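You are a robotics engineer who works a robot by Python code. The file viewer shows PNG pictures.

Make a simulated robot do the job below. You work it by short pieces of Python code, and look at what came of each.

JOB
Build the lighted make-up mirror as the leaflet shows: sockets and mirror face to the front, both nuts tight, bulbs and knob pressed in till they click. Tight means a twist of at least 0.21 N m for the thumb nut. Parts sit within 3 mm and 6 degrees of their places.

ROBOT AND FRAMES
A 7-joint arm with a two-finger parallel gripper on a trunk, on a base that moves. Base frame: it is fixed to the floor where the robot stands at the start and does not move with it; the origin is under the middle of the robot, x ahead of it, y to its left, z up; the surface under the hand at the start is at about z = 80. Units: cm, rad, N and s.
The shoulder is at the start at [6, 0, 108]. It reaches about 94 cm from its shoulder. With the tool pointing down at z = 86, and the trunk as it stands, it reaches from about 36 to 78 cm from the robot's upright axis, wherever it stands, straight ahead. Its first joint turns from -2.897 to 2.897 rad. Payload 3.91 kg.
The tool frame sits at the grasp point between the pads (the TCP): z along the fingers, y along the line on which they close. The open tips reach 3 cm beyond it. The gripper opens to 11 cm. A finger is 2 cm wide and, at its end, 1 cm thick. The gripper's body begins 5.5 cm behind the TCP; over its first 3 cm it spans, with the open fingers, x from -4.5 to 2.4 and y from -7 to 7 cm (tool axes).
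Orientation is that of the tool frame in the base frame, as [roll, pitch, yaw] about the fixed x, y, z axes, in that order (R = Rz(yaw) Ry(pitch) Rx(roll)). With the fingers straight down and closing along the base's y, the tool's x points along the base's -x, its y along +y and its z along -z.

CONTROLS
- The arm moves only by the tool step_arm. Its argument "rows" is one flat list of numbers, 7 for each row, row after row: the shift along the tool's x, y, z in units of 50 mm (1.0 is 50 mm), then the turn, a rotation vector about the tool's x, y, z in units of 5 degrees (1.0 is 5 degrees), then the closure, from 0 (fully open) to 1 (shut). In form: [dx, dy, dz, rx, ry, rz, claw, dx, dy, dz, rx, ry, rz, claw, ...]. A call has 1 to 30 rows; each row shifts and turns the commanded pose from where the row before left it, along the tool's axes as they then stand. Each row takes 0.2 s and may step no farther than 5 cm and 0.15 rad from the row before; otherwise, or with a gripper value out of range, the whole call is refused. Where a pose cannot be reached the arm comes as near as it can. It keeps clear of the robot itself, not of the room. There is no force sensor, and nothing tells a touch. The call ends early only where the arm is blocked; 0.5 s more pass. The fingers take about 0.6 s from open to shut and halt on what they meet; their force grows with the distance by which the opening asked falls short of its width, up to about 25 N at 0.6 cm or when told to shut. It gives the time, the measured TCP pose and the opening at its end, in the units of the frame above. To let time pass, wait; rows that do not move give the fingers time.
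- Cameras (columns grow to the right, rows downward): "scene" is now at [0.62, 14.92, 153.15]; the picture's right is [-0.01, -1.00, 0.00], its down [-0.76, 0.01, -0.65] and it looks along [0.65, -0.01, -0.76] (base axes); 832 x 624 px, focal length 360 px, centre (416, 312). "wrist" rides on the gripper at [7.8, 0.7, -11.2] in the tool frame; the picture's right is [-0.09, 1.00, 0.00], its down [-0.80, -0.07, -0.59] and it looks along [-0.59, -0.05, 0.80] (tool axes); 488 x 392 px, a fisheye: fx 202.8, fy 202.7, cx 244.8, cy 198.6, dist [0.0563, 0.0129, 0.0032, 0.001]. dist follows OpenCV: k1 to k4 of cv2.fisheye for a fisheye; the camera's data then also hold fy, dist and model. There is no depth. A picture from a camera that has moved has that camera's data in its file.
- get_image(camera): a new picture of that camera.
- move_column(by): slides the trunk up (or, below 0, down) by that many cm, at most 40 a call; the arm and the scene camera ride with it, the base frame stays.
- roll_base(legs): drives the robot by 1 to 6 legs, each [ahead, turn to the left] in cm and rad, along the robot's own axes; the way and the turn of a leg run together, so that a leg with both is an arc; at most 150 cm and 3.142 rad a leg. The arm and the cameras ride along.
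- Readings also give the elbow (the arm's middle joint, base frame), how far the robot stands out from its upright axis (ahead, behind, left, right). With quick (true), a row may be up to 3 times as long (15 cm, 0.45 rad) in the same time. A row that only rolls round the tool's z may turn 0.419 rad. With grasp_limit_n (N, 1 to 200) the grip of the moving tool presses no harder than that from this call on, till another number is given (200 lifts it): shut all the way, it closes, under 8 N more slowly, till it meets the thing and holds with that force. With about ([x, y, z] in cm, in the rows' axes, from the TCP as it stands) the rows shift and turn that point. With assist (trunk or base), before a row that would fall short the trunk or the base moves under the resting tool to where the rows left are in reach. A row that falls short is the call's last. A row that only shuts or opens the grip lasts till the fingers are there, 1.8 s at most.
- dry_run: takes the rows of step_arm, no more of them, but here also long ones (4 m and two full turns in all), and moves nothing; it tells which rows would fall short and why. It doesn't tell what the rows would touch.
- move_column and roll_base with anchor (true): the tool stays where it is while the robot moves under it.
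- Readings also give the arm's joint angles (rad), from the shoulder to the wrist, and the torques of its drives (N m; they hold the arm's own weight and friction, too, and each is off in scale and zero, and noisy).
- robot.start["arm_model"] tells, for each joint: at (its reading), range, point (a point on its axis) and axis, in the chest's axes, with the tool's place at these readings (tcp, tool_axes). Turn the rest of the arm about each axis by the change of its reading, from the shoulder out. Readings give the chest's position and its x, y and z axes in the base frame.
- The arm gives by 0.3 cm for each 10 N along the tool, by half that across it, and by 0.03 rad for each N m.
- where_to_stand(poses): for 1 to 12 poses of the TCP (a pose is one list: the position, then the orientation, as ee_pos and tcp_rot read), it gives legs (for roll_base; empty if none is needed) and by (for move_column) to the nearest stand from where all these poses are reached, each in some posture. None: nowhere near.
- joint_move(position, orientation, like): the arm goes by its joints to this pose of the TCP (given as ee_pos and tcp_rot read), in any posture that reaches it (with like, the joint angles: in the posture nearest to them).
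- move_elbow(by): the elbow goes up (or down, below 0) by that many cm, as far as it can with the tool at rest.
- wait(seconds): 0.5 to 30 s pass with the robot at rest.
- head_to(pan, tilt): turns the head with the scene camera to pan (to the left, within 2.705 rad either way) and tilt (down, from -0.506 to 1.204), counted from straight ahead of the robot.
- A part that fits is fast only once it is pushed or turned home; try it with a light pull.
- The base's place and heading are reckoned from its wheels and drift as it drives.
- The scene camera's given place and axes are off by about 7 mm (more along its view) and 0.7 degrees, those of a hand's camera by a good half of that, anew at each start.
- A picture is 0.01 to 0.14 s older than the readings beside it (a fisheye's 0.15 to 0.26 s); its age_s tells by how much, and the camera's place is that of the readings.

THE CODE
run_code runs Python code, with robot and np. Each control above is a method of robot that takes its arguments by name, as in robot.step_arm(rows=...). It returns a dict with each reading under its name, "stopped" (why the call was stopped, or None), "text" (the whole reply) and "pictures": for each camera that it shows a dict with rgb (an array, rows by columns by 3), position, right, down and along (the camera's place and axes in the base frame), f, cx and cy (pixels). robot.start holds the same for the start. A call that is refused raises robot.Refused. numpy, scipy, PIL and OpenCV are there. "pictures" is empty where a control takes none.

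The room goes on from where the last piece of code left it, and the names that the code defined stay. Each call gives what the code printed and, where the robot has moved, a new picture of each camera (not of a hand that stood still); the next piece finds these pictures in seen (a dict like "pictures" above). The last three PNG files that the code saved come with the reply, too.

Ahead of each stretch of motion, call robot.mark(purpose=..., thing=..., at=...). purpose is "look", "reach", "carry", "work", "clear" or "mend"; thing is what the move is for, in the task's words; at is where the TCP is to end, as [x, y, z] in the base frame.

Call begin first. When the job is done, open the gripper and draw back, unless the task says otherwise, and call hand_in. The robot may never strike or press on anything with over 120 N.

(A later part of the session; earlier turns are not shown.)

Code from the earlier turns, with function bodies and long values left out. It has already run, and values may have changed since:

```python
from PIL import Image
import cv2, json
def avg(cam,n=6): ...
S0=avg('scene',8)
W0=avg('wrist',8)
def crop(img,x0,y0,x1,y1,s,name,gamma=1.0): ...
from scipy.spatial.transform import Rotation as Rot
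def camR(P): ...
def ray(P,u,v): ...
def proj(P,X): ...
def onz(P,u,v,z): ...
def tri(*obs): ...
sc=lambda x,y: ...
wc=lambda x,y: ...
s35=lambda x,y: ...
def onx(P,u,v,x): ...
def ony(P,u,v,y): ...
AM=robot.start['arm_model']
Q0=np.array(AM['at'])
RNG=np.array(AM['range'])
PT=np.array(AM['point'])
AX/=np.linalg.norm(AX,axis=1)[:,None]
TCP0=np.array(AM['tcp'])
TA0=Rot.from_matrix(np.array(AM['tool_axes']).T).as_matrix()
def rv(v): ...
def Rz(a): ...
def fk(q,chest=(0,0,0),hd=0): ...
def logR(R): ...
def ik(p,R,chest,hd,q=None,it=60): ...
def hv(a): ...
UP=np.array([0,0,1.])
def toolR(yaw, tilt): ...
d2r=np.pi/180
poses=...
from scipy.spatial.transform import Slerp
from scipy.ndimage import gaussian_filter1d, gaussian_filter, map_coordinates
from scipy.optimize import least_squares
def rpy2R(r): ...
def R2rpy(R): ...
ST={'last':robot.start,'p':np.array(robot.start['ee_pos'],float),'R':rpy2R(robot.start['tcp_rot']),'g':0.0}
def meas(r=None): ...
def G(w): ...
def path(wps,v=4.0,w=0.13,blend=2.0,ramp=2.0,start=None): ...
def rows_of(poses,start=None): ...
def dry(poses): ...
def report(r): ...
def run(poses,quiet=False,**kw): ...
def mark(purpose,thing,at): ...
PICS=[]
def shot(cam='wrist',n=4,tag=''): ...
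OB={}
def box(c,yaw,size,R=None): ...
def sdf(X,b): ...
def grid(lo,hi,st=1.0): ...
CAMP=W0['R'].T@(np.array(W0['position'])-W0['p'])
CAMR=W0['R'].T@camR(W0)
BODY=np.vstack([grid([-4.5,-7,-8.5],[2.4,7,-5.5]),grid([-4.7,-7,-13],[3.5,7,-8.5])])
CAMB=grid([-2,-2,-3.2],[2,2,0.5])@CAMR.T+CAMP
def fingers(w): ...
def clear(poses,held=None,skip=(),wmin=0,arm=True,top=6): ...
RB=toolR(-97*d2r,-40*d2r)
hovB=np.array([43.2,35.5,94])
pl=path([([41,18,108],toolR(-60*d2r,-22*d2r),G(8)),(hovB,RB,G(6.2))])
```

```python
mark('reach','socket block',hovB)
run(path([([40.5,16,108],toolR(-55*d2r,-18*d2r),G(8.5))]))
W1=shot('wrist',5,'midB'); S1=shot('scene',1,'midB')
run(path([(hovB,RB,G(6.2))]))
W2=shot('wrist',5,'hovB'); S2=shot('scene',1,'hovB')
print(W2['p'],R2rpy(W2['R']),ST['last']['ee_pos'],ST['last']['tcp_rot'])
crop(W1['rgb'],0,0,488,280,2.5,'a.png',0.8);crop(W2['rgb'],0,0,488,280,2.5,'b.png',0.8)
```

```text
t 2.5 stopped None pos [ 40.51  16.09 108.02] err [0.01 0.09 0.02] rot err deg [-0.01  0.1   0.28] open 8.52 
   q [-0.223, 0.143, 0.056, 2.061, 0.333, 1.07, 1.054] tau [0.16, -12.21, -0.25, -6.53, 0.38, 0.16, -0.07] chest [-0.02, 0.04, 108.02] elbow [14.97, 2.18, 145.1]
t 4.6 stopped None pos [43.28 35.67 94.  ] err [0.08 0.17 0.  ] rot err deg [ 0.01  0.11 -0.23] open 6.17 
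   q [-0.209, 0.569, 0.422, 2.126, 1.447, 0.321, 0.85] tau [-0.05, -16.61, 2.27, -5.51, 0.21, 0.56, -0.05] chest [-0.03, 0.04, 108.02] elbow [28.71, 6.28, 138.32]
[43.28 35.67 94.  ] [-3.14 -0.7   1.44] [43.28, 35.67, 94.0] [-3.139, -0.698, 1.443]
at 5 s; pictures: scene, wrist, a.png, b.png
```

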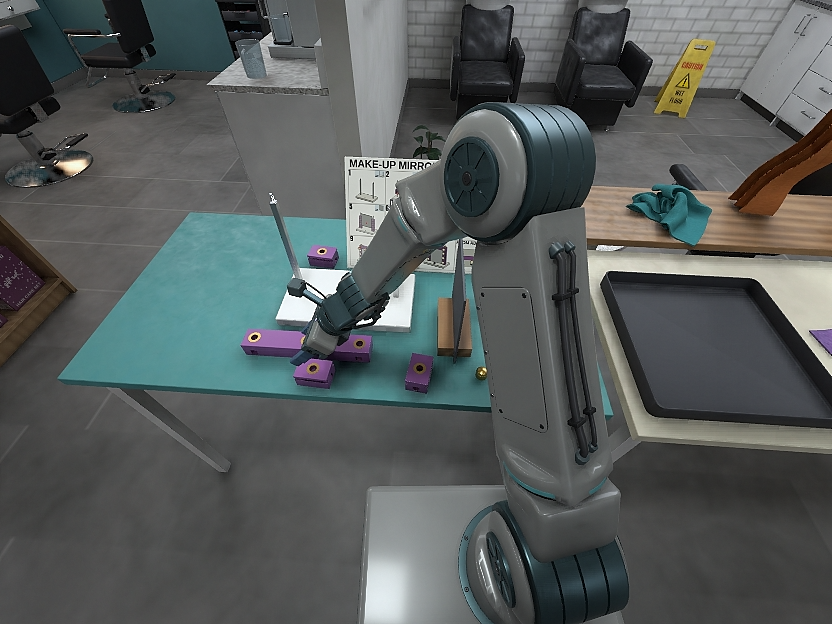

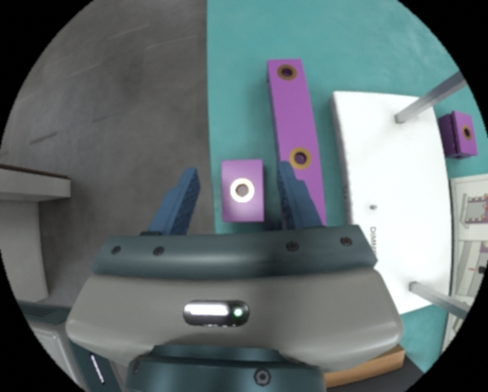

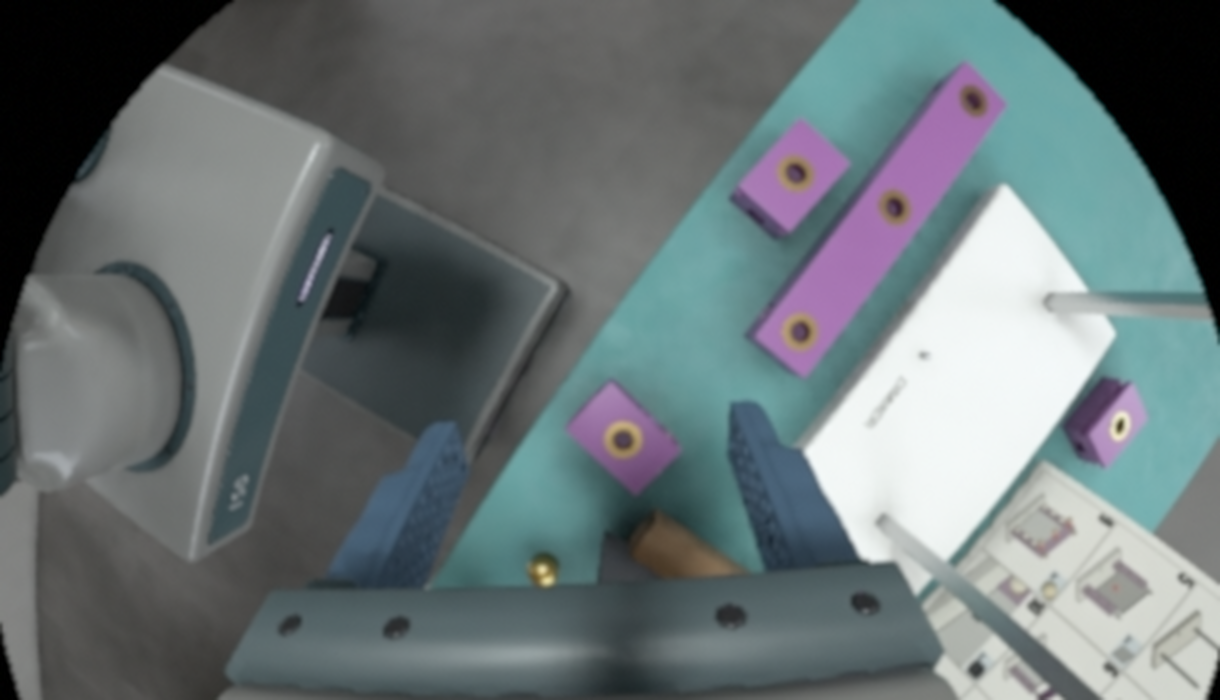

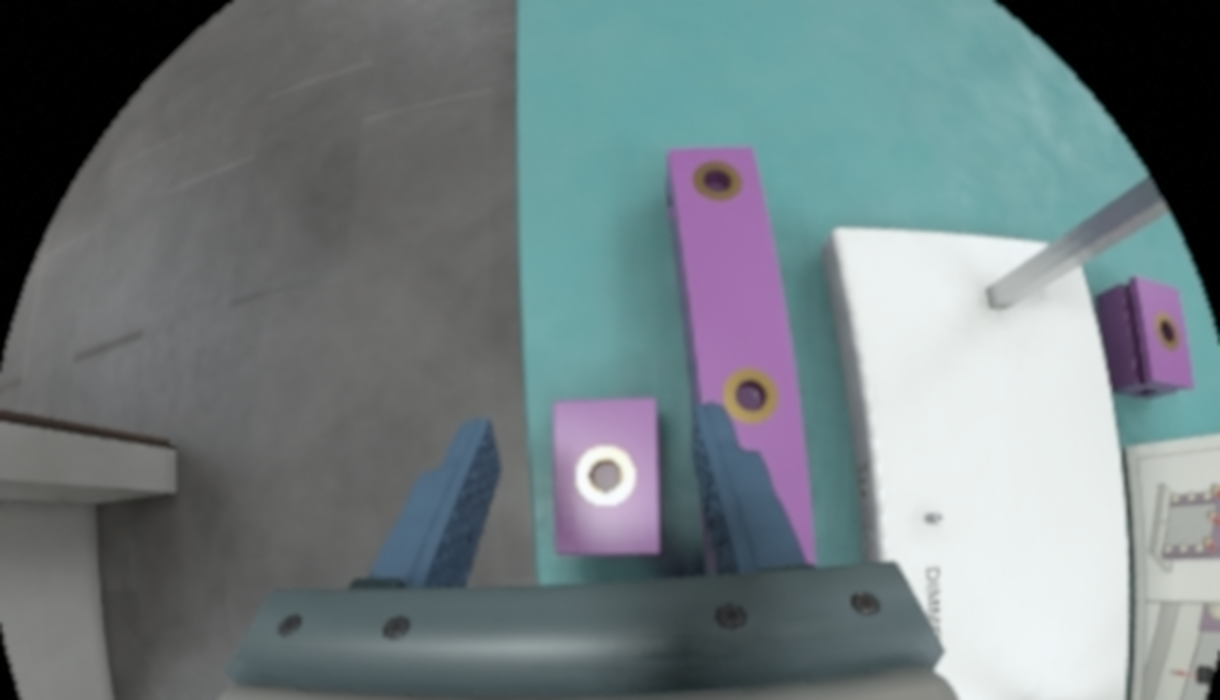

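```python
import pickle
PAR=dict(zt=80.,H=4.2,W=4.8,L=7.5,ro=1.35,BL=30.4,BW=4.8,sp=25.6,
 Ax=43.2,Ay=13.7,Aa=79*d2r,Bx=43.4,By=37.4,Ba=-7*d2r,Cx=63.,Cy=-7.,Ca=-17*d2r,Dx=83.6,Dy=41.9,Da=-5*d2r,Tx=51.1,Ty=40.2,Ta=-4.6*d2r,
 sx=68.25,sy=32.3,sa=-4.8*d2r,sf=10.3,sb=8.8,sw=34.4,sh=2.0,pw=1.2,ph=27.3,ex=36.,ea=-4.7*d2r)
for c in 'ws':
    for k in ('x','y','z','rx','ry','rz'): PAR['c'+c+k]=0.
def cal(P,par=None):
    par=par or PAR; c=P['cam'][0]; Q=dict(P); R=camR(P); U,_,Vt=np.linalg.svd(R); R=U@Vt
    pos=np.array(P['position'],float)+R@np.array([par['c'+c+k] for k in 'xyz'])
    R=R@rv([par['c'+c+k] for k in ('rx','ry','rz')])
    i=P['id']
    if 'j%dx'%i in par:
        pos=pos+np.array([par['j%d%s'%(i,k)] for k in 'xyz']); R=rv([par['j%d%s'%(i,k)] for k in ('rx','ry','rz')])@R
    Q['position']=pos;Q['right'],Q['down'],Q['along']=R.T; return Q
def seg(a,b,n,m=0.12):
    t=np.linspace(m,1-m,n)[:,None]; a=np.array(a,float);b=np.array(b,float); return a+(b-a)*t,np.tile((b-a)/np.linalg.norm(b-a),(n,1))
def circ(c,r,n,u=(1,0,0),v=(0,1,0)):
    t=np.linspace(0,2*np.pi,n,endpoint=False)[:,None];u=np.array(u,float);v=np.array(v,float)
    return np.array(c)+r*(np.cos(t)*u+np.sin(t)*v),-np.sin(t)*u+np.cos(t)*v
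def rect(x0,x1,y0,y1,z,nx,ny): return [seg([x0,y0,z],[x1,y0,z],nx),seg([x0,y1,z],[x1,y1,z],nx),seg([x0,y0,z],[x0,y1,z],ny),seg([x1,y0,z],[x1,y1,z],ny)]
def place(E,c,R):
    return np.vstack([e[0] for e in E])@R.T+c,np.vstack([e[1] for e in E])@R.T
def lying(par,n):
    H=par['H']; W,L,ny=(par['BW'],par['BL'],24) if n=='T' else (par['W'],par['L'],8)
    E=rect(-W/2,W/2,-L/2,L/2,H,6,ny)+rect(-W/2,W/2,-L/2,L/2,0.0,6,ny)
    for y in ([-par['sp']/2,0,par['sp']/2] if n=='T' else [0]): E.append(circ([0,y,H],par['ro'],16))
    c=np.array([par[n+'x'],par[n+'y'],par['zt']]);R=Rz(par[n+'a'])
    return (*place(E,c,R),[(c+[0,0,H/2],R,np.array([W,L,H])/2)])
def stand(par,cam):
    c=np.array([par['sx'],par['sy'],par['zt']]);R=Rz(par['sa']);sh=par['sh']
    E=rect(-par['sf'],par['sb'],-par['sw']/2,par['sw']/2,sh,14,24)
    B=[(c+R@[(par['sb']-par['sf'])/2,0,sh/2],R,np.array([par['sf']+par['sb'],par['sw'],sh])/2)]
    cl=R.T@(cam-c);h=par['pw']/2
    for s in (-1,1):
        pc=np.array([0,s*par['sp']/2]);d=pc-cl[:2];nn=np.array([-d[1],d[0]]);k=np.sign(nn)*h
        for sg in (-1,1): E.append(seg([*(pc+sg*k),sh],[*(pc+sg*k),sh+par['ph']],24,0.04))
        B.append((c+R@[*pc,sh+par['ph']/2],R,np.array([h,h,par['ph']/2])))
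    return (*place(E,c,R),B)
def tedge(par):
    return (*place([seg([0,-20,0],[0,70,0],30,0)],np.array([par['ex'],0,par['zt']]),Rz(par['ea'])),[])
def model(par,P,names):
    out={}
    for n in names:
        if n=='stand': out[n]=stand(par,np.array(P['position']))
        elif n=='edge': out[n]=tedge(par)
        elif n in CUSTOM: out[n]=CUSTOM[n](par,P)
        else: out[n]=lying(par,n)
    return out
CUSTOM={}
def hit(o,X,b,grow=0.,eps=0.25):
    ol=(o-b[0])@b[1]; dl=(X-o)@b[1]; h=b[2]+grow; dl=np.where(np.abs(dl)<1e-9,1e-9,dl)
    t1=(-h-ol)/dl;t2=(h-ol)/dl; tn=np.minimum(t1,t2).max(1);tf=np.maximum(t1,t2).min(1); D=np.linalg.norm(X-o,axis=1)
    return (tn<tf)&(tf>0)&(tn*D<D-eps)
def visible(Q,X,own,others):
    o=np.array(Q['position']);ok=np.ones(len(X),bool);uv=proj(Q,X)
    for b in own: ok&=~hit(o,X,b,-0.02,0.1)
    for b in others: ok&=~hit(o,X,b,0.45,0.8)
    h,w=Q['rgb'].shape[:2]; ok&=(uv[:,0]>5)&(uv[:,0]<w-5)&(uv[:,1]>5)&(uv[:,1]<h-5)
    op=Q['open']/2
    for s in (-1,1):
        ok&=~hit(o,X,(Q['p']+Q['R']@[0,s*(op+0.5),1.5],Q['R'],np.array([1,.5,1.5])),0.25,0)
        ok&=~hit(o,X,(Q['p']+Q['R']@[0,s*(op+0.9),-2.6],Q['R'],np.array([1.1,.9,3.2])),0.25,0)
    if Q['cam']=='wrist':
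        ok&=np.hypot(uv[:,0]-244.8,uv[:,1]-198.6)<232
        ok&=~((uv[:,1]>234-(uv[:,0]-100)*0.05)&(uv[:,0]>np.interp(uv[:,1],[230,330],[100,58]))&(uv[:,0]<np.interp(uv[:,1],[222,330],[366,410])))
    else:
        ok&=~hit(o,X,(Q['p']+Q['R']@[-0.5,0,-10],Q['R'],np.array([4.5,7.2,4.7])),0.5,0)
        ok&=~hit(o,X,(Q['p']+Q['R']@[6.5,0.7,-13],Q['R'],np.array([4,2.5,3.])),0.5,0)
        pts=fk(np.array(Q['q']),Q.get('chest',[0,0,108]),Q.get('hd',0))[2]
        for a,b,r in ((pts[1],pts[3],9),(pts[3],pts[5],7.5),(pts[5],Q['p']-Q['R'][:,2]*12,6)):
            for c in np.linspace(a,b,10):
                d=(X-o)/np.linalg.norm(X-o,axis=1)[:,None]; ok&=np.linalg.norm(np.cross(c-o,d),axis=1)>r
    return ok
def findedges(P,par,names,rng=3.0,thr=5.):
    Q=cal(P,par);M=model(par,Q,names);out={}
    if 'sm' not in P: P['sm']=gaussian_filter(P['rgb'].astype(np.float32),(0.5,0.5,0))
    for n,(X,T,B) in M.items():
        oth=[b for m in M if m!=n for b in M[m][2]]+P.get('occ',[])
        ok=visible(Q,X,B,oth);uv=proj(Q,X);t=proj(Q,X+T*0.02)-uv;t/=np.linalg.norm(t,axis=1)[:,None]+1e-12;nr=np.stack([-t[:,1],t[:,0]],1)
        # leave out edges that lie close to another edge of the same thing
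        D=uv[:,None]-uv[None]; dn=np.abs((D*nr[:,None]).sum(2)); dt=np.abs((D*t[:,None]).sum(2))
        near=(np.linalg.norm(X[:,None]-X[None],axis=2)>2.9)&(dn<2.2)&(dt<3)&ok[None]&(np.abs(X[:,None,2]-X[None,:,2])>3)&(np.abs(T[:,None,2])<0.5)
        ok&=~near.any(1)
        s=np.arange(-rng-1,rng+1.01,0.25);prof=0
        for dt in (-0.8,0,0.8):
            pts=uv[:,None]+s[None,:,None]*nr[:,None]+dt*t[:,None]
            prof=prof+np.stack([map_coordinates(P['sm'][...,c],[pts[...,1],pts[...,0]],order=1,mode='nearest') for c in range(3)],-1)/3
        g=np.linalg.norm(gaussian_filter1d(prof,2,axis=1,order=1),axis=2)*4
        pk=np.zeros_like(g,bool);pk[:,4:-4]=(g[:,4:-4]>=g[:,3:-5])&(g[:,4:-4]>g[:,5:-3])
        sc_=np.where(pk&(g>thr),np.sqrt(g)*np.exp(-0.5*(s/(rng*0.6))**2),0);k=sc_.argmax(1);ok&=sc_.max(1)>0;k=np.clip(k,1,len(s)-2);i=np.arange(len(k))
        den=g[i,k-1]-2*g[i,k]+g[i,k+1];off=s[k]+0.25*0.5*(g[i,k-1]-g[i,k+1])/np.where(np.abs(den)<1e-9,-1e-9,den)
        out[n]=(np.where(ok)[0],(uv+off[:,None]*nr)[ok],nr[ok])
    return out
def resid(par,P,ed):
    Q=cal(P,par);M=model(par,Q,list(ed));return {n:((proj(Q,M[n][0][i])-uv)*nr).sum(1) if len(i) else np.zeros(0) for n,(i,uv,nr) in ed.items()}
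PRIOR={}
for c,a,b in (('w',0.35,0.007),('s',0.6,0.012)):
    for k in 'xyz': PRIOR['c'+c+k]=(0,a);PRIOR['c'+c+'r'+k]=(0,b)
def fit(pics,free,rngs=(3,2),pts=None,verbose=True,prior={}):
    pr={**PRIOR,**prior}
    for k in free:
        if k[0]=='j': pr.setdefault(k,(0,0.0012 if k[-2]=='r' else 0.03))
    for rng in rngs:
        eds=[findedges(P,PAR,P['names'],rng) if rng else {} for P in pics]; x0=np.array([PAR[k] for k in free])
        def f(x):
            par={**PAR,**dict(zip(free,x))}
            r=[v/0.6 for P,ed in zip(pics,eds) for v in resid(par,P,ed).values()]
            if pts: r+=[(proj(cal(P,par),fn(par))[0]-uv)/sg for P,fn,uv,sg in pts]
            r=np.concatenate(r); 
            if rng: r=np.sign(r)*np.sqrt(0.5*np.log1p(r*r/0.5))
            return np.r_[r,[(par[k]-pr[k][0])/pr[k][1] if k in pr else (par[k]-x0[i])/30 for i,k in enumerate(free)]]
        o=least_squares(f,x0,x_scale='jac',max_nfev=25); PAR.update(dict(zip(free,map(float,o.x))))
    sd=np.sqrt(np.diag(np.linalg.inv(o.jac.T@o.jac)))
    if verbose:
        print(' '.join('%s=%.2f(%.2f)'%((k,PAR[k]/d2r,s/d2r) if (k[-1]=='a' or k[-2:] in('rx','ry','rz')) else (k,PAR[k],s)) for k,s in zip(free,sd) if k[0]!='j' or verbose==2))
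        print('res',[(P['id'],sum(len(v) for v in resid(PAR,P,ed).values()),round(float(np.median(np.abs(np.concatenate(list(resid(PAR,P,ed).values()))))),2)) for P,ed in zip(pics,eds) if ed])
def overlay(P,x0,y0,x1,y1,s,name,names=None,extra=None,gamma=0.8):
    Q=cal(P);a=cv2.resize(np.clip(P['rgb'],0,255).astype(np.float32)[y0:y1,x0:x1],None,fx=s,fy=s,interpolation=cv2.INTER_CUBIC)
    a=(255*(np.clip(a,0,255)/255)**gamma).astype(np.uint8).copy()
    def dot(uv,col):
        for u,v in uv: cv2.circle(a,(int(round(((u-x0+.5)*s-.5)*8)),int(round(((v-y0+.5)*s-.5)*8))),11,col,-1,cv2.LINE_AA,3)
    M=model(PAR,Q,P.get('names',[]) if names is None else names)
    for n,(X,T,B) in M.items():
        ok=visible(Q,X,B,[b for m in M if m!=n for b in M[m][2]]+P.get('occ',[]))
        if ok.any(): dot(proj(Q,X[ok]),(255,255,0))
    if extra is not None: dot(proj(Q,extra),(255,0,0))
    if name: Image.fromarray(a).save(name)
    return a
top=lambda n,y=0:(lambda p:np.array([p[n+'x'],p[n+'y'],p['zt']+p['H']])+Rz(p[n+'a'])@[0,y*p['sp']/2,0])
pf=lambda s:(lambda p:np.array([p['sx'],p['sy'],p['zt']+p['sh']])+Rz(p['sa'])@[0,s*p['sp']/2,0])
cor=lambda f,s:(lambda p:np.array([p['sx'],p['sy'],p['zt']+p['sh']])+Rz(p['sa'])@[-p['sf'] if f else p['sb'],s*p['sw']/2,0])
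z25=lambda x,y:((x+.5)/2.5-.5,(y+.5)/2.5-.5)
pts=[(S0,top('A'),sc(1136,768)),(S0,top('B'),sc(498,769)),(S0,top('T',-1),sc(776,620)),(S0,top('T'),sc(460,602)),(S0,top('T',1),sc(146,583)),(S0,top('C'),s35(970,401)),(S0,top('D'),sc(551,67)),(S0,pf(1),sc(436,302)),(S0,pf(-1),sc(996,338)),(S0,cor(1,1),sc(274,473)),(S0,cor(1,-1),sc(1083,520)),(S0,cor(0,-1),sc(1110,206)),
(W0,top('A'),wc(780,181)),(W0,top('B'),wc(1137,193)),(W0,top('T',-1),wc(986,291)),(W0,top('T'),wc(1140,305)),(W0,top('T',1),wc(1262,320)),(W0,top('C'),wc(440,525)),(W0,pf(1),wc(1105,497)),(W0,cor(1,1),wc(1193,388)),
(W1,top('A'),z25(623,440)),(W1,top('B'),z25(795,173)),(W1,top('T',-1),z25(799,331)),(W1,top('T'),z25(894,207)),(W1,top('T',1),z25(973,101)),(W1,top('D'),z25(1120,426)),(W1,pf(1),z25(1050,302)),(W1,pf(-1),z25(883,521)),(W1,cor(1,1),z25(1004,184)),(W1,cor(0,1),z25(1116,333)),
(W2,top('B'),z25(605,475)),(W2,top('T'),z25(750,395)),(W2,top('T',1),z25(717,180)),(W2,top('D'),z25(1167,331)),(W2,pf(1),z25(997,297)),(W2,cor(1,1),z25(835,229))]
pts=[(a,b,np.array(c),0.5) for a,b,c in pts]
CW=['cw'+k for k in('x','y','z','rx','ry','rz')];CS=['cs'+k for k in('x','y','z','rx','ry','rz')]
fit([],CW+CS+['zt','sp','Ax','Ay','Bx','By','Cx','Cy','Dx','Dy','Tx','Ty','Ta','sx','sy','sa','sf','sb','sw','sh'],rngs=(0,),pts=pts)
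print(np.array([proj(cal(P),fn(PAR))[0]-uv for P,fn,uv,sg in pts]).T)
crop(S1['rgb'],400,150,700,420,3,'a.png',0.8)
```

```text
cwx=1.09(0.17) cwy=-0.11(0.17) cwz=0.40(0.25) cwrx=-0.44(0.20) cwry=-0.03(0.17) cwrz=-1.04(0.25) csx=-0.77(0.39) csy=-0.39(0.40) csz=0.76(0.35) csrx=-0.41(0.26) csry=0.89(0.24) csrz=-0.61(0.27) zt=79.11(0.26) sp=24.95(0.13) Ax=43.61(0.11) Ay=13.08(0.14) Bx=43.50(0.13) By=36.83(0.17) Cx=66.15(0.24) Cy=-7.84(0.15) Dx=82.78(0.24) Dy=40.60(0.14) Tx=51.16(0.13) Ty=39.53(0.16) Ta=-4.56(0.33) sx=67.30(0.19) sy=31.29(0.11) sa=-4.14(0.35) sf=9.98(0.10) sb=8.49(0.14) sw=33.62(0.21) sh=3.21(0.18)
res []
[[ 0.35 -0.47 -0.05 -0.1  -0.04 -0.15  0.9   0.53  0.25 -0.1  -0.63 -0.47  0.32  1.    0.34  0.17  0.38 -0.18 -0.59  0.44  0.19 -0.01  0.03  0.01  0.16 -1.22
  -0.82 -0.51  0.19 -0.21  0.79  1.01 -0.77  0.23 -0.46 -0.63]
 [-0.03  0.4   0.49  0.02 -0.25 -0.42  0.68  0.18 -0.57 -0.33 -0.32  0.08 -0.24 -0.3  -0.58  0.01  0.22 -0.42 -0.31  0.56  0.09 -0.41  0.04  0.09  0.03  0.89
   0.65  0.82  0.2   0.23  0.69 -0.05  0.55 -1.6  -0.53 -0.52]]
at 5 s; pictures: a.png
```

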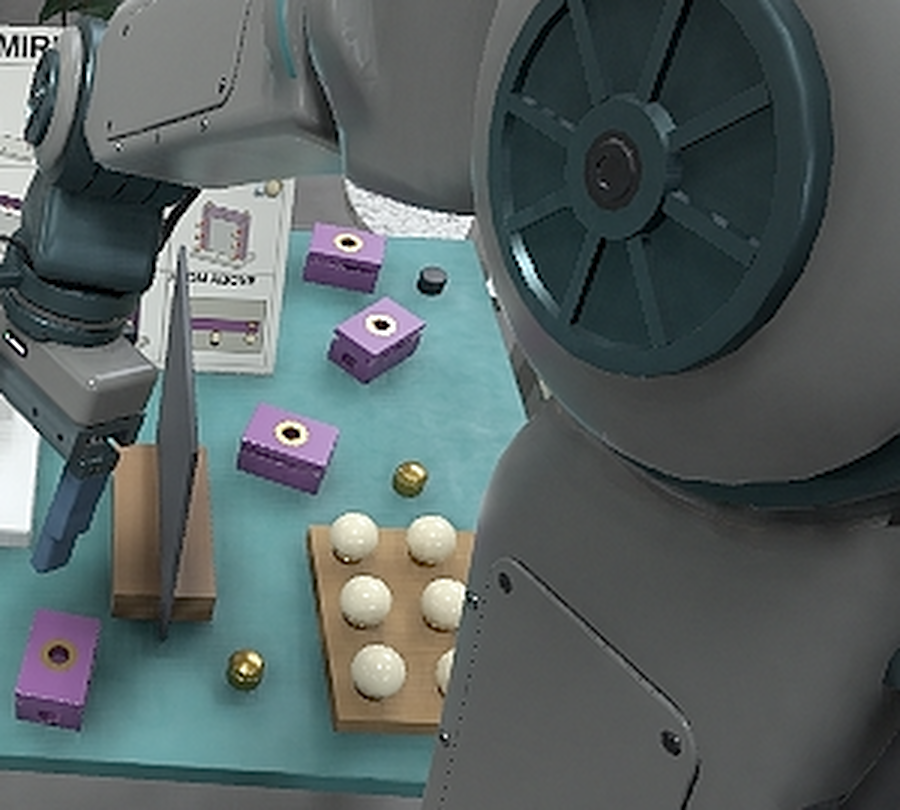

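```python
for P in (W0,W1,W2): print(P['R'].T@(np.array(P['position'])-P['p']),logR(CAMR.T@P['R'].T@camR(P))/d2r)
s3=lambda x,y:(400+(x+.5)/3-.5,150+(y+.5)/3-.5)
Q=cal(S1)
for n,uv,a in (('E',(381,324),-40),('F',(348,242),-8)):
    X=onz(Q,*s3(*uv),PAR['zt']+PAR['H']);PAR[n+'x'],PAR[n+'y']=X[:2];print(n,X)
PAR['Ea']=np.arctan2(*(onz(Q,*s3(389,298),83.3)-onz(Q,*s3(335,329),83.3))[1::-1])-np.pi/2
PAR['Fa']=np.arctan2(*(onz(Q,*s3(305,253),83.3)-onz(Q,*s3(380,260),83.3))[1::-1])-np.pi/2
print(PAR['Ea']/d2r,PAR['Fa']/d2r,'knob',onz(Q,*s3(432,274),81))
PAR.update(L=7.3,W=4.7,BW=4.7,BL=29.7,ph=26.7,ex=onz(cal(S0),460,407,PAR['zt'])[0])
S0['names']=list('ABCDT')+['stand'];S1['names']=list('CEF');W0['names']=list('ABCT')+['stand'];W1['names']=list('ABDT')+['stand'];W2['names']=list('BDT')+['stand']
S1['q']=None
_vis=visible
def visible(Q,X,own,others):
    if Q['cam']=='scene' and (Q.get('q') is None or Q.get('free')):
        o=np.array(Q['position']);ok=np.ones(len(X),bool)
        for b in own: ok&=~hit(o,X,b,-0.02,0.1)
        for b in others: ok&=~hit(o,X,b,0.45,0.8)
        return ok
    return _vis(Q,X,own,others)
def objs(s): return [n+k for n in s for k in 'xya']
STP=['sx','sy','sa','sf','sb','sw','sh','pw']
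FREE=CW+CS+['zt','H','W','L','ro','BL','BW','sp']+objs('ABCDEFT')+STP
fit([S0,S1,W0,W1,W2],FREE,rngs=(4,3,2))
overlay(W2,190,40,488,330,4,'a.png');overlay(W1,210,10,488,260,4,'b.png');overlay(S0,230,190,530,400,4,'c.png')
```

```text
[  7.79   0.76 -11.15] [-0. -0. -0.]
[  7.82   0.66 -11.18] [0.19 0.13 0.04]
[  7.85   0.57 -11.27] [ 0.1  -0.11 -0.11]
E [ 80.54 -18.9   83.31]
F [ 93.36 -18.14  83.31]
-143.46160625778018 -7.989862230019611 knob [ 91.09 -27.13  81.  ]
cwx=1.07(0.12) cwy=-0.46(0.10) cwz=0.46(0.12) cwrx=-0.35(0.07) cwry=0.15(0.10) cwrz=-0.57(0.16) csx=-0.42(0.23) csy=-0.13(0.19) csz=0.42(0.18) csrx=-0.34(0.12) csry=0.50(0.13) csrz=-0.23(0.14) zt=78.95(0.14) H=3.94(0.03) W=5.06(0.03) L=7.54(0.03) ro=1.38(0.01) BL=30.30(0.07) BW=5.10(0.02) sp=25.22(0.06) Ax=43.52(0.05) Ay=13.40(0.09) Aa=77.36(0.57) Bx=43.66(0.09) By=37.28(0.10) Ba=-8.25(0.48) Cx=66.05(0.09) Cy=-7.68(0.06) Ca=-25.73(0.80) Dx=83.61(0.12) Dy=41.39(0.08) Da=-11.45(0.95) Ex=80.36(0.14) Ey=-18.66(0.10) Ea=-142.53(1.20) Fx=93.27(0.18) Fy=-17.96(0.12) Fa=-17.61(1.63) Tx=51.40(0.09) Ty=40.05(0.09) Ta=-4.79(0.19) sx=67.53(0.09) sy=31.76(0.04) sa=-4.60(0.21) sf=10.17(0.06) sb=8.94(0.08) sw=34.22(0.09) sh=2.89(0.08) pw=1.31(0.02)
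res [(0, 483, 0.12), (3, 169, 0.11), (1, 367, 0.18), (2, 388, 0.14), (4, 206, 0.62)]
at 5 s; pictures: a.png, b.png, c.png
```

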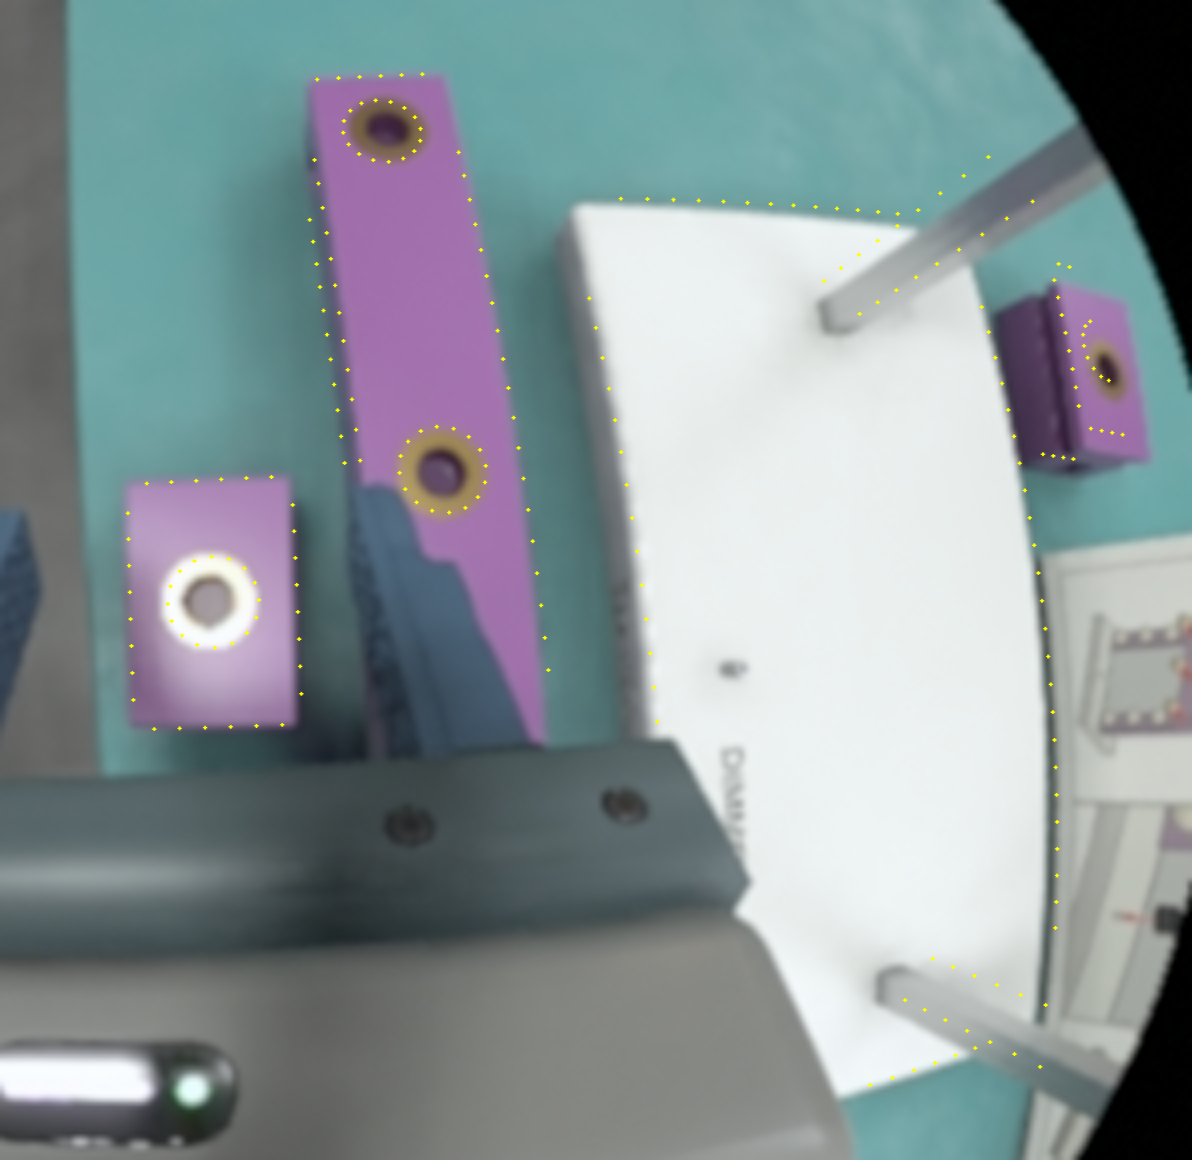

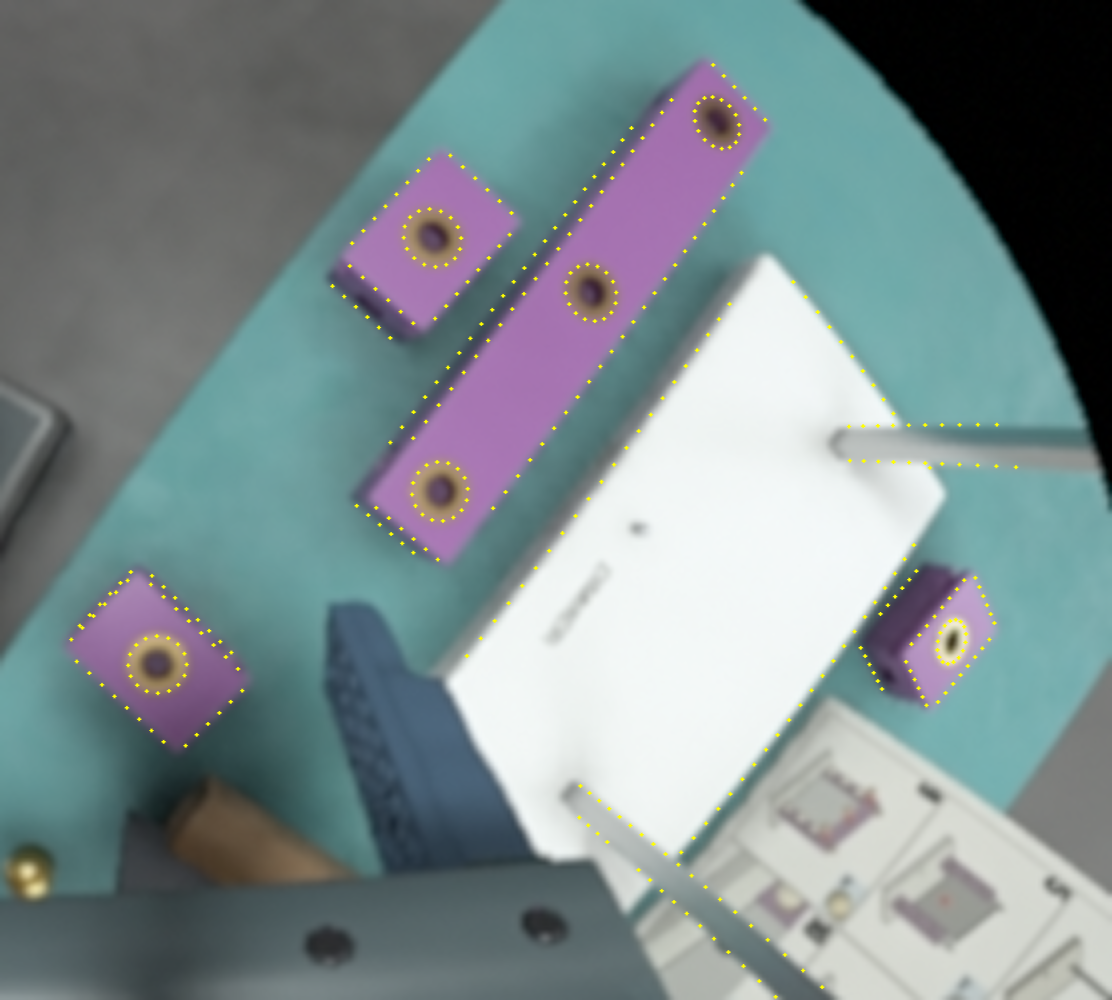

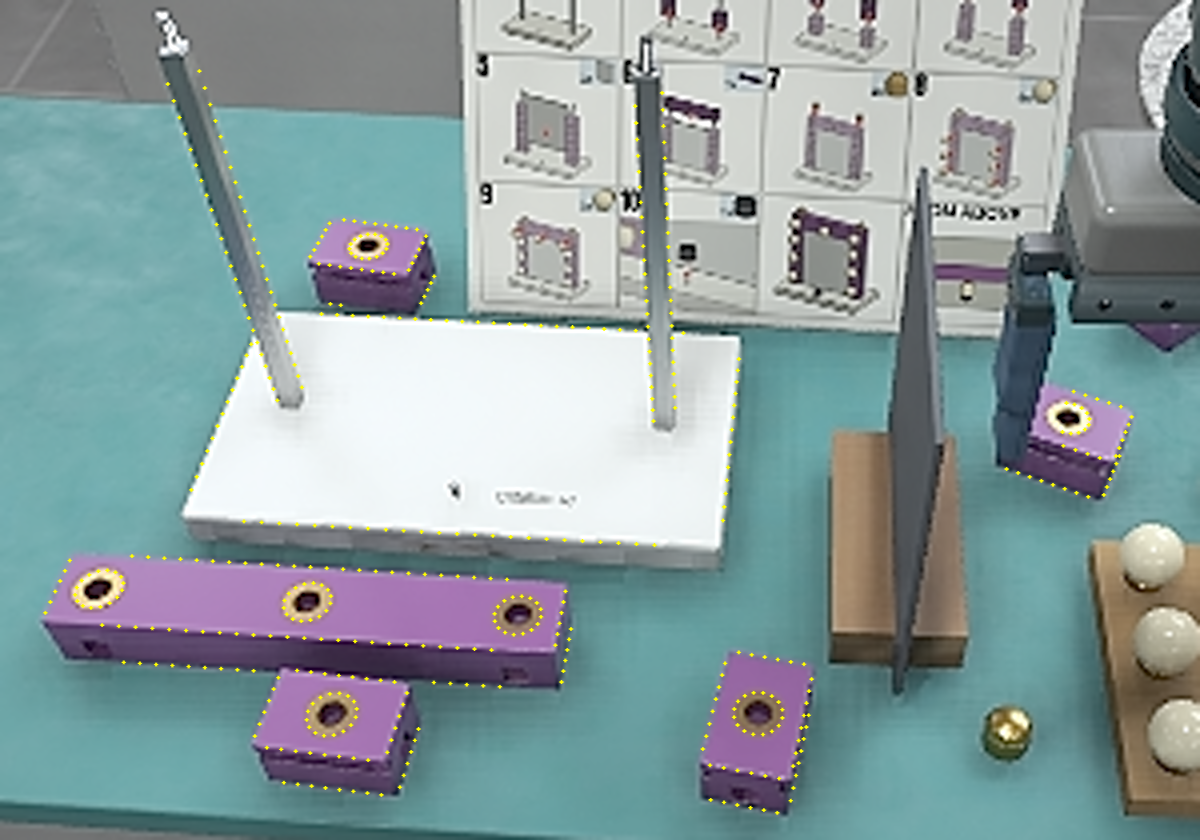

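```python
def jit(P):
    ks=['j%d%s'%(P['id'],k) for k in('x','y','z','rx','ry','rz')]
    for k in ks: PAR.setdefault(k,0.)
    return ks
for k in CW: PAR[k]=0.
J=jit(W0)+jit(W1)+jit(W2)
loose={k:(0,0.03 if k[-2]=='r' else 1.0) for k in J}
fit([],J,rngs=(0,),pts=pts,prior=loose,verbose=2)
FREE2=CS+['zt','H','W','L','ro','BL','BW','sp']+objs('ABCDEFT')+STP+J
fit([S0,S1,W0,W1,W2],FREE2,rngs=(3,2,2),prior=loose,verbose=2)
for P in (W0,W1,W2):
    Q=cal(P); print(P['R'].T@(Q['position']-P['p']),logR(CAMR.T@P['R'].T@camR(Q))/d2r, 'base-frame shift',Q['position']-np.array(P['position']))
overlay(W2,190,40,488,330,4,'a.png')
```

```text
j1x=0.34(0.38) j1y=1.09(0.25) j1z=-0.41(0.30) j1rx=-0.27(0.25) j1ry=0.17(0.47) j1rz=0.46(0.17) j2x=0.91(0.18) j2y=0.59(0.26) j2z=-0.61(0.19) j2rx=-0.09(0.35) j2ry=0.10(0.26) j2rz=0.66(0.12) j4x=1.21(0.15) j4y=0.36(0.29) j4z=-0.72(0.28) j4rx=-0.52(0.72) j4ry=-0.35(0.36) j4rz=1.90(0.14)
res []
csx=0.13(0.45) csy=-0.05(0.43) csz=-0.06(0.57) csrx=-0.47(0.15) csry=0.60(0.33) csrz=-0.10(0.39) zt=79.66(0.91) H=3.92(0.07) W=5.03(0.08) L=7.48(0.11) ro=1.38(0.02) BL=30.09(0.44) BW=5.06(0.08) sp=25.09(0.37) Ax=42.70(0.54) Ay=12.75(0.47) Aa=77.11(0.74) Bx=42.93(0.58) By=36.46(0.55) Ba=-8.34(0.63) Cx=64.96(0.82) Cy=-8.24(0.68) Ca=-25.75(0.91) Dx=82.50(1.05) Dy=40.42(0.78) Da=-10.80(0.99) Ex=79.13(1.03) Ey=-19.17(0.85) Ea=-142.69(1.29) Fx=91.89(1.20) Fy=-18.49(0.91) Fa=-17.93(1.74) Tx=50.59(0.65) Ty=39.20(0.60) Ta=-4.80(0.51) sx=66.73(0.82) sy=30.95(0.62) sa=-4.74(0.51) sf=10.16(0.16) sb=8.86(0.15) sw=34.03(0.50) sh=2.73(0.09) pw=1.29(0.02) j1x=-0.60(0.48) j1y=0.53(0.50) j1z=-0.14(0.45) j1rx=-0.19(0.12) j1ry=-0.03(0.16) j1rz=0.33(0.51) j2x=0.07(0.50) j2y=0.11(0.46) j2z=-0.14(0.47) j2rx=-0.36(0.09) j2ry=-0.03(0.16) j2rz=0.48(0.51) j4x=0.52(0.58) j4y=-0.26(0.54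) j4z=0.07(0.58) j4rx=-0.98(0.10) j4ry=-0.18(0.15) j4rz=1.76(0.51)
res [(0, 493, 0.11), (3, 168, 0.11), (1, 368, 0.16), (2, 371, 0.11), (4, 223, 0.14)]
[  8.39   1.29 -11.01] [-0.05  0.04 -0.37] base-frame shift [-0.6   0.53 -0.14]
[  7.82   0.77 -11.03] [-0.15  0.14 -0.45] base-frame shift [ 0.07  0.11 -0.14]
[  7.74   1.12 -11.46] [-0.93  0.15 -1.82] base-frame shift [ 0.52 -0.26  0.07]
at 5 s; pictures: a.png
```

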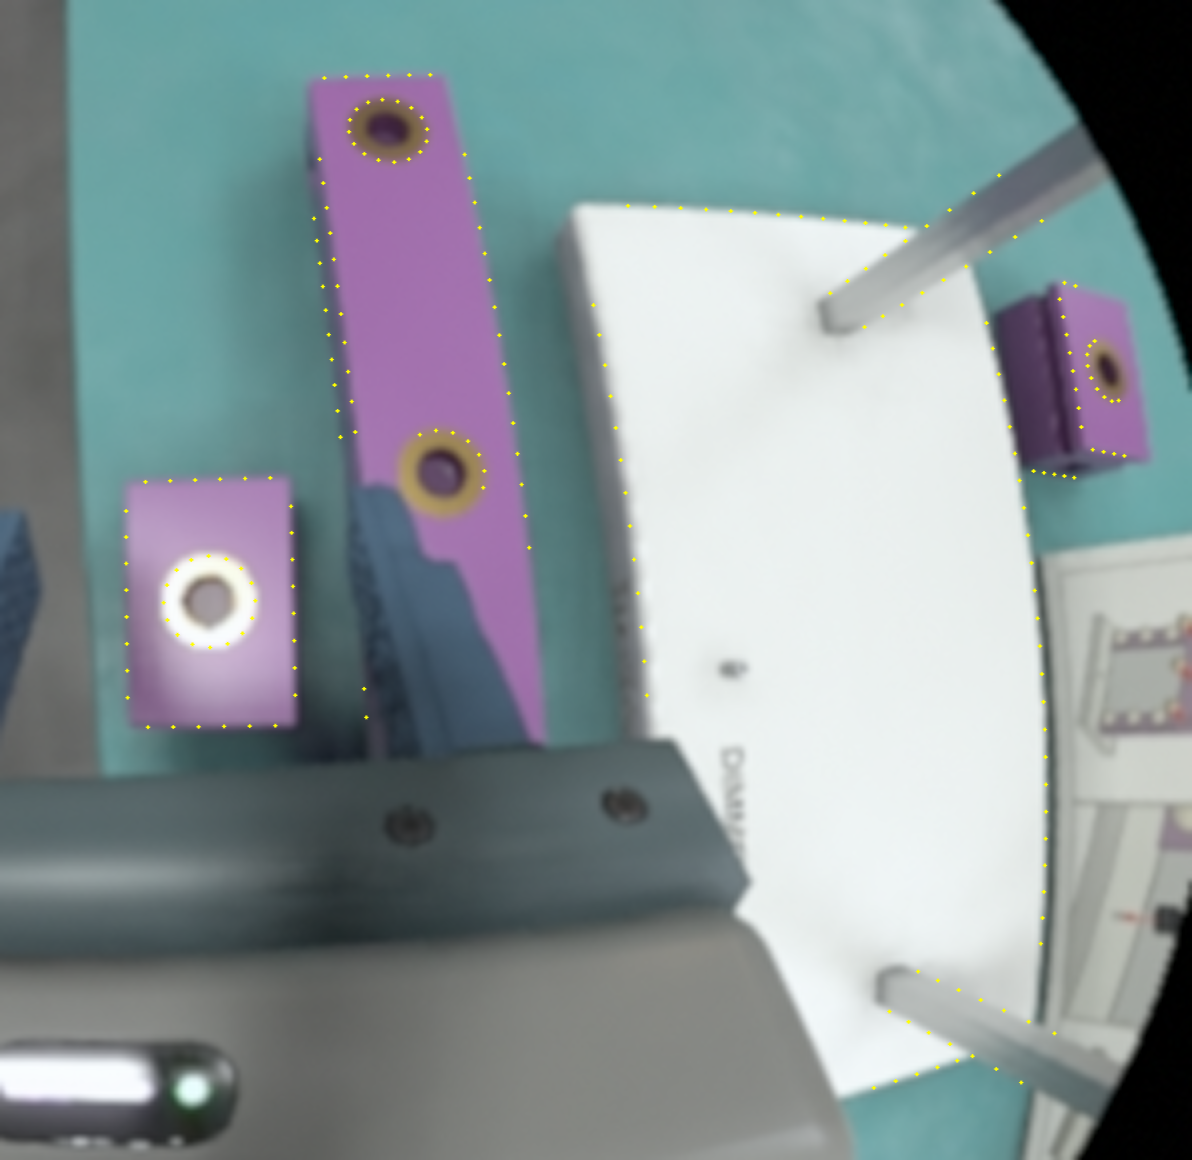

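```python
r=robot.get_image(camera='wrist');print(r['text']);print({k:v for k,v in r['pictures']['wrist'].items() if k!='rgb'})
print(W2['age_s'],W2['position'],W2['right'],W1['age_s'],seen['wrist']['age_s'])
W3=shot('wrist',5,'hovB2');W3['names']=W2['names']
J3=jit(W3)
for a,b in zip(J3,jit(W2)): PAR[a]=PAR[b]
fit([W3],J3,rngs=(6,4,2),prior={k:(0,0.03 if k[-2]=='r' else 1.0) for k in J3},verbose=2)
print(np.abs(W3['rgb']-W2['rgb']).mean())
```

```text
taken
{'position': array([ 43.72,  34.37, 107.68]), 'right': array([ 0.98, -0.19, -0.06]), 'down': array([-0.19, -0.98, -0.06]), 'along': array([-0.05,  0.07, -1.  ]), 'f': 202.8, 'cx': 244.8, 'cy': 198.6, 'fy': 202.7, 'dist': array([0.06, 0.01, 0.  , 0.  ]), 'model': 'fisheye', 'age_s': 0.242}
0.242 [ 43.72  34.37 107.68] [ 0.98 -0.19 -0.06] 0.228 0.242
j6x=0.52(0.04) j6y=-0.26(0.04) j6z=0.07(0.05) j6rx=-0.98(0.09) j6ry=-0.18(0.10) j6rz=1.76(0.04)
res [(6, 223, 0.14)]
1.9459629
at 5 s; pictures: none, as the robot has not moved
```

```python
r=robot.wait(seconds=0.5);ST['last']=r;report(r)
W3=shot('wrist',5,'hovB2');W3['names']=W2['names'];print(W3['position'],W3['age_s'])
J3=jit(W3)
for a,b in zip(J3,jit(W2)): PAR[a]=PAR[b]
fit([W3],J3,rngs=(6,4,2),prior={k:(0,0.03 if k[-2]=='r' else 1.0) for k in J3},verbose=2)
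print(np.abs(W3['rgb']-W2['rgb']).mean())
for P in (W0,W1,W2,W3):
    Q=cal(P); print(P['R'].T@(Q['position']-P['p']),logR(CAMR.T@P['R'].T@camR(Q))/d2r, 'given',P['R'].T@(np.array(P['position'])-P['p']),logR(CAMR.T@P['R'].T@camR(P))/d2r)
```

```text
t 5.1 stopped None pos [43.3  35.67 94.05] err [0.1  0.17 0.05] rot err deg [ 0.18  0.14 -0.02] open 6.17 
   q [-0.208, 0.569, 0.424, 2.126, 1.449, 0.323, 0.846] tau [-0.04, -17.23, 1.92, -5.23, 0.22, 0.55, -0.08] chest [-0.02, 0.04, 108.02] elbow [28.45, 6.67, 138.21]
[ 43.8   34.35 107.7 ] 0.219
j7x=0.43(0.04) j7y=0.02(0.05) j7z=-0.29(0.05) j7rx=-0.24(0.08) j7ry=-0.14(0.10) j7rz=0.36(0.05)
res [(7, 222, 0.13)]
11.183091
[  8.39   1.29 -11.01] [-0.05  0.04 -0.37] given [  7.79   0.76 -11.15] [-0. -0. -0.]
[  7.82   0.77 -11.03] [-0.15  0.14 -0.45] given [  7.82   0.66 -11.18] [0.19 0.13 0.04]
[  7.74   1.12 -11.46] [-0.93  0.15 -1.82] given [  7.85   0.57 -11.27] [ 0.1  -0.11 -0.11]
[  7.72   1.04 -10.97] [-0.17  0.14 -0.33] given [  7.85   0.62 -11.24] [ 0.06 -0.03  0.03]
at 5 s; pictures: scene, wrist
```

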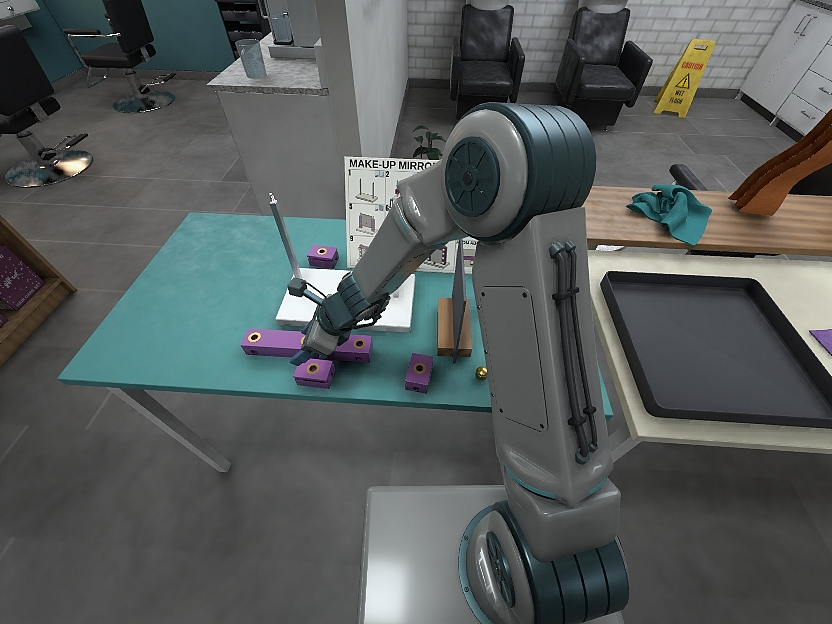

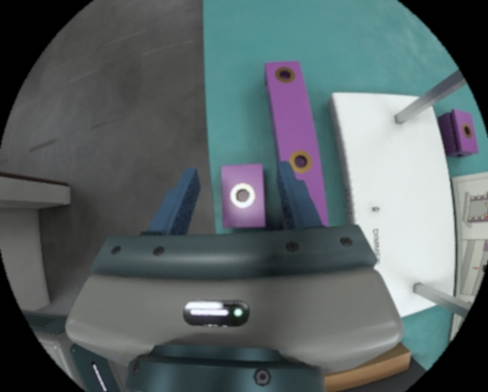

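```python
def settle():
    r=robot.wait(seconds=0.5);ST['last']=r;return r
CAMP=np.array([7.82,0.68,-11.2]); CAMR=Rot.from_matrix([P['R'].T@camR(P) for P in (W0,W1,W2,W3)]).mean().as_matrix()
def fuse(P):
    # one pose from the two noisy readings (tool and camera)
    if P['cam']!='wrist' or 'raw' in P: return P
    Rc=Rot.from_matrix(camR(P)).as_matrix(); P['raw']=(np.array(P['position']),Rc,P['p'].copy(),P['R'].copy())
    R=Rot.from_matrix([P['R'],Rc@CAMR.T]).mean().as_matrix(); p=(P['p']+np.array(P['position'])-R@CAMP)/2
    P['p'],P['R']=p,R; P['position']=p+R@CAMP; P['right'],P['down'],P['along']=(R@CAMR).T; return P
for P in (W0,W1,W3):
    fuse(P)
    for k in jit(P): PAR[k]=0.
PAR.update(cwx=0.3,cwrz=-0.4*d2r)
for k in jit(W1): PRIOR[k]=(0,0.004 if k[-2]=='r' else 0.2)
FREE=CW+CS+['zt','H','W','L','ro','BL','BW','sp']+objs('ABCDEFT')+STP+jit(W0)+jit(W1)+jit(W3)
fit([S0,S1,W0,W1,W3],FREE,rngs=(4,3,2,2),verbose=2)
w=W3['open']/2
overlay(W3,140,130,340,260,6,'a.png',extra=np.array([[x,s*w,z] for s in(-1,1) for x in(-1,1) for z in (3,2,1,0,-1,-2,-3)])@W3['R'].T+W3['p'])
```

```text
cwx=0.63(0.13) cwy=-0.14(0.14) cwz=-0.13(0.27) cwrx=-0.18(0.09) cwry=0.22(0.11) cwrz=-0.48(0.19) csx=0.17(0.24) csy=-0.44(0.22) csz=0.24(0.30) csrx=-0.38(0.12) csry=0.48(0.14) csrz=-0.20(0.17) zt=80.17(0.29) H=3.90(0.03) W=5.00(0.03) L=7.44(0.03) ro=1.37(0.01) BL=29.95(0.10) BW=5.03(0.02) sp=24.96(0.08) Ax=43.07(0.12) Ay=12.86(0.11) Aa=77.27(0.58) Bx=43.24(0.12) By=36.45(0.14) Ba=-8.21(0.42) Cx=65.27(0.18) Cy=-7.95(0.11) Ca=-25.64(0.80) Dx=82.66(0.18) Dy=40.50(0.16) Da=-10.75(0.87) Ex=79.40(0.23) Ey=-18.79(0.15) Ea=-142.55(1.20) Fx=92.12(0.27) Fy=-18.09(0.17) Fa=-17.76(1.74) Tx=50.85(0.13) Ty=39.20(0.14) Ta=-4.67(0.22) sx=66.92(0.13) sy=31.02(0.12) sa=-4.58(0.23) sf=10.11(0.06) sb=8.83(0.08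) sw=33.86(0.11) sh=2.75(0.07) pw=1.29(0.01) j1x=-0.00(0.03) j1y=0.01(0.03) j1z=0.00(0.03) j1rx=0.01(0.06) j1ry=0.03(0.06) j1rz=-0.01(0.06) j2x=-0.08(0.08) j2y=-0.29(0.08) j2z=0.07(0.08) j2rx=-0.17(0.10) j2ry=-0.01(0.11) j2rz=0.09(0.07) j7x=0.01(0.03) j7y=0.00(0.03) j7z=-0.00(0.03) j7rx=-0.02(0.06) j7ry=-0.00(0.07) j7rz=0.02(0.06)
res [(0, 490, 0.11), (3, 167, 0.11), (1, 367, 0.17), (2, 380, 0.12), (7, 222, 0.13)]
at 5 s; pictures: a.png
```

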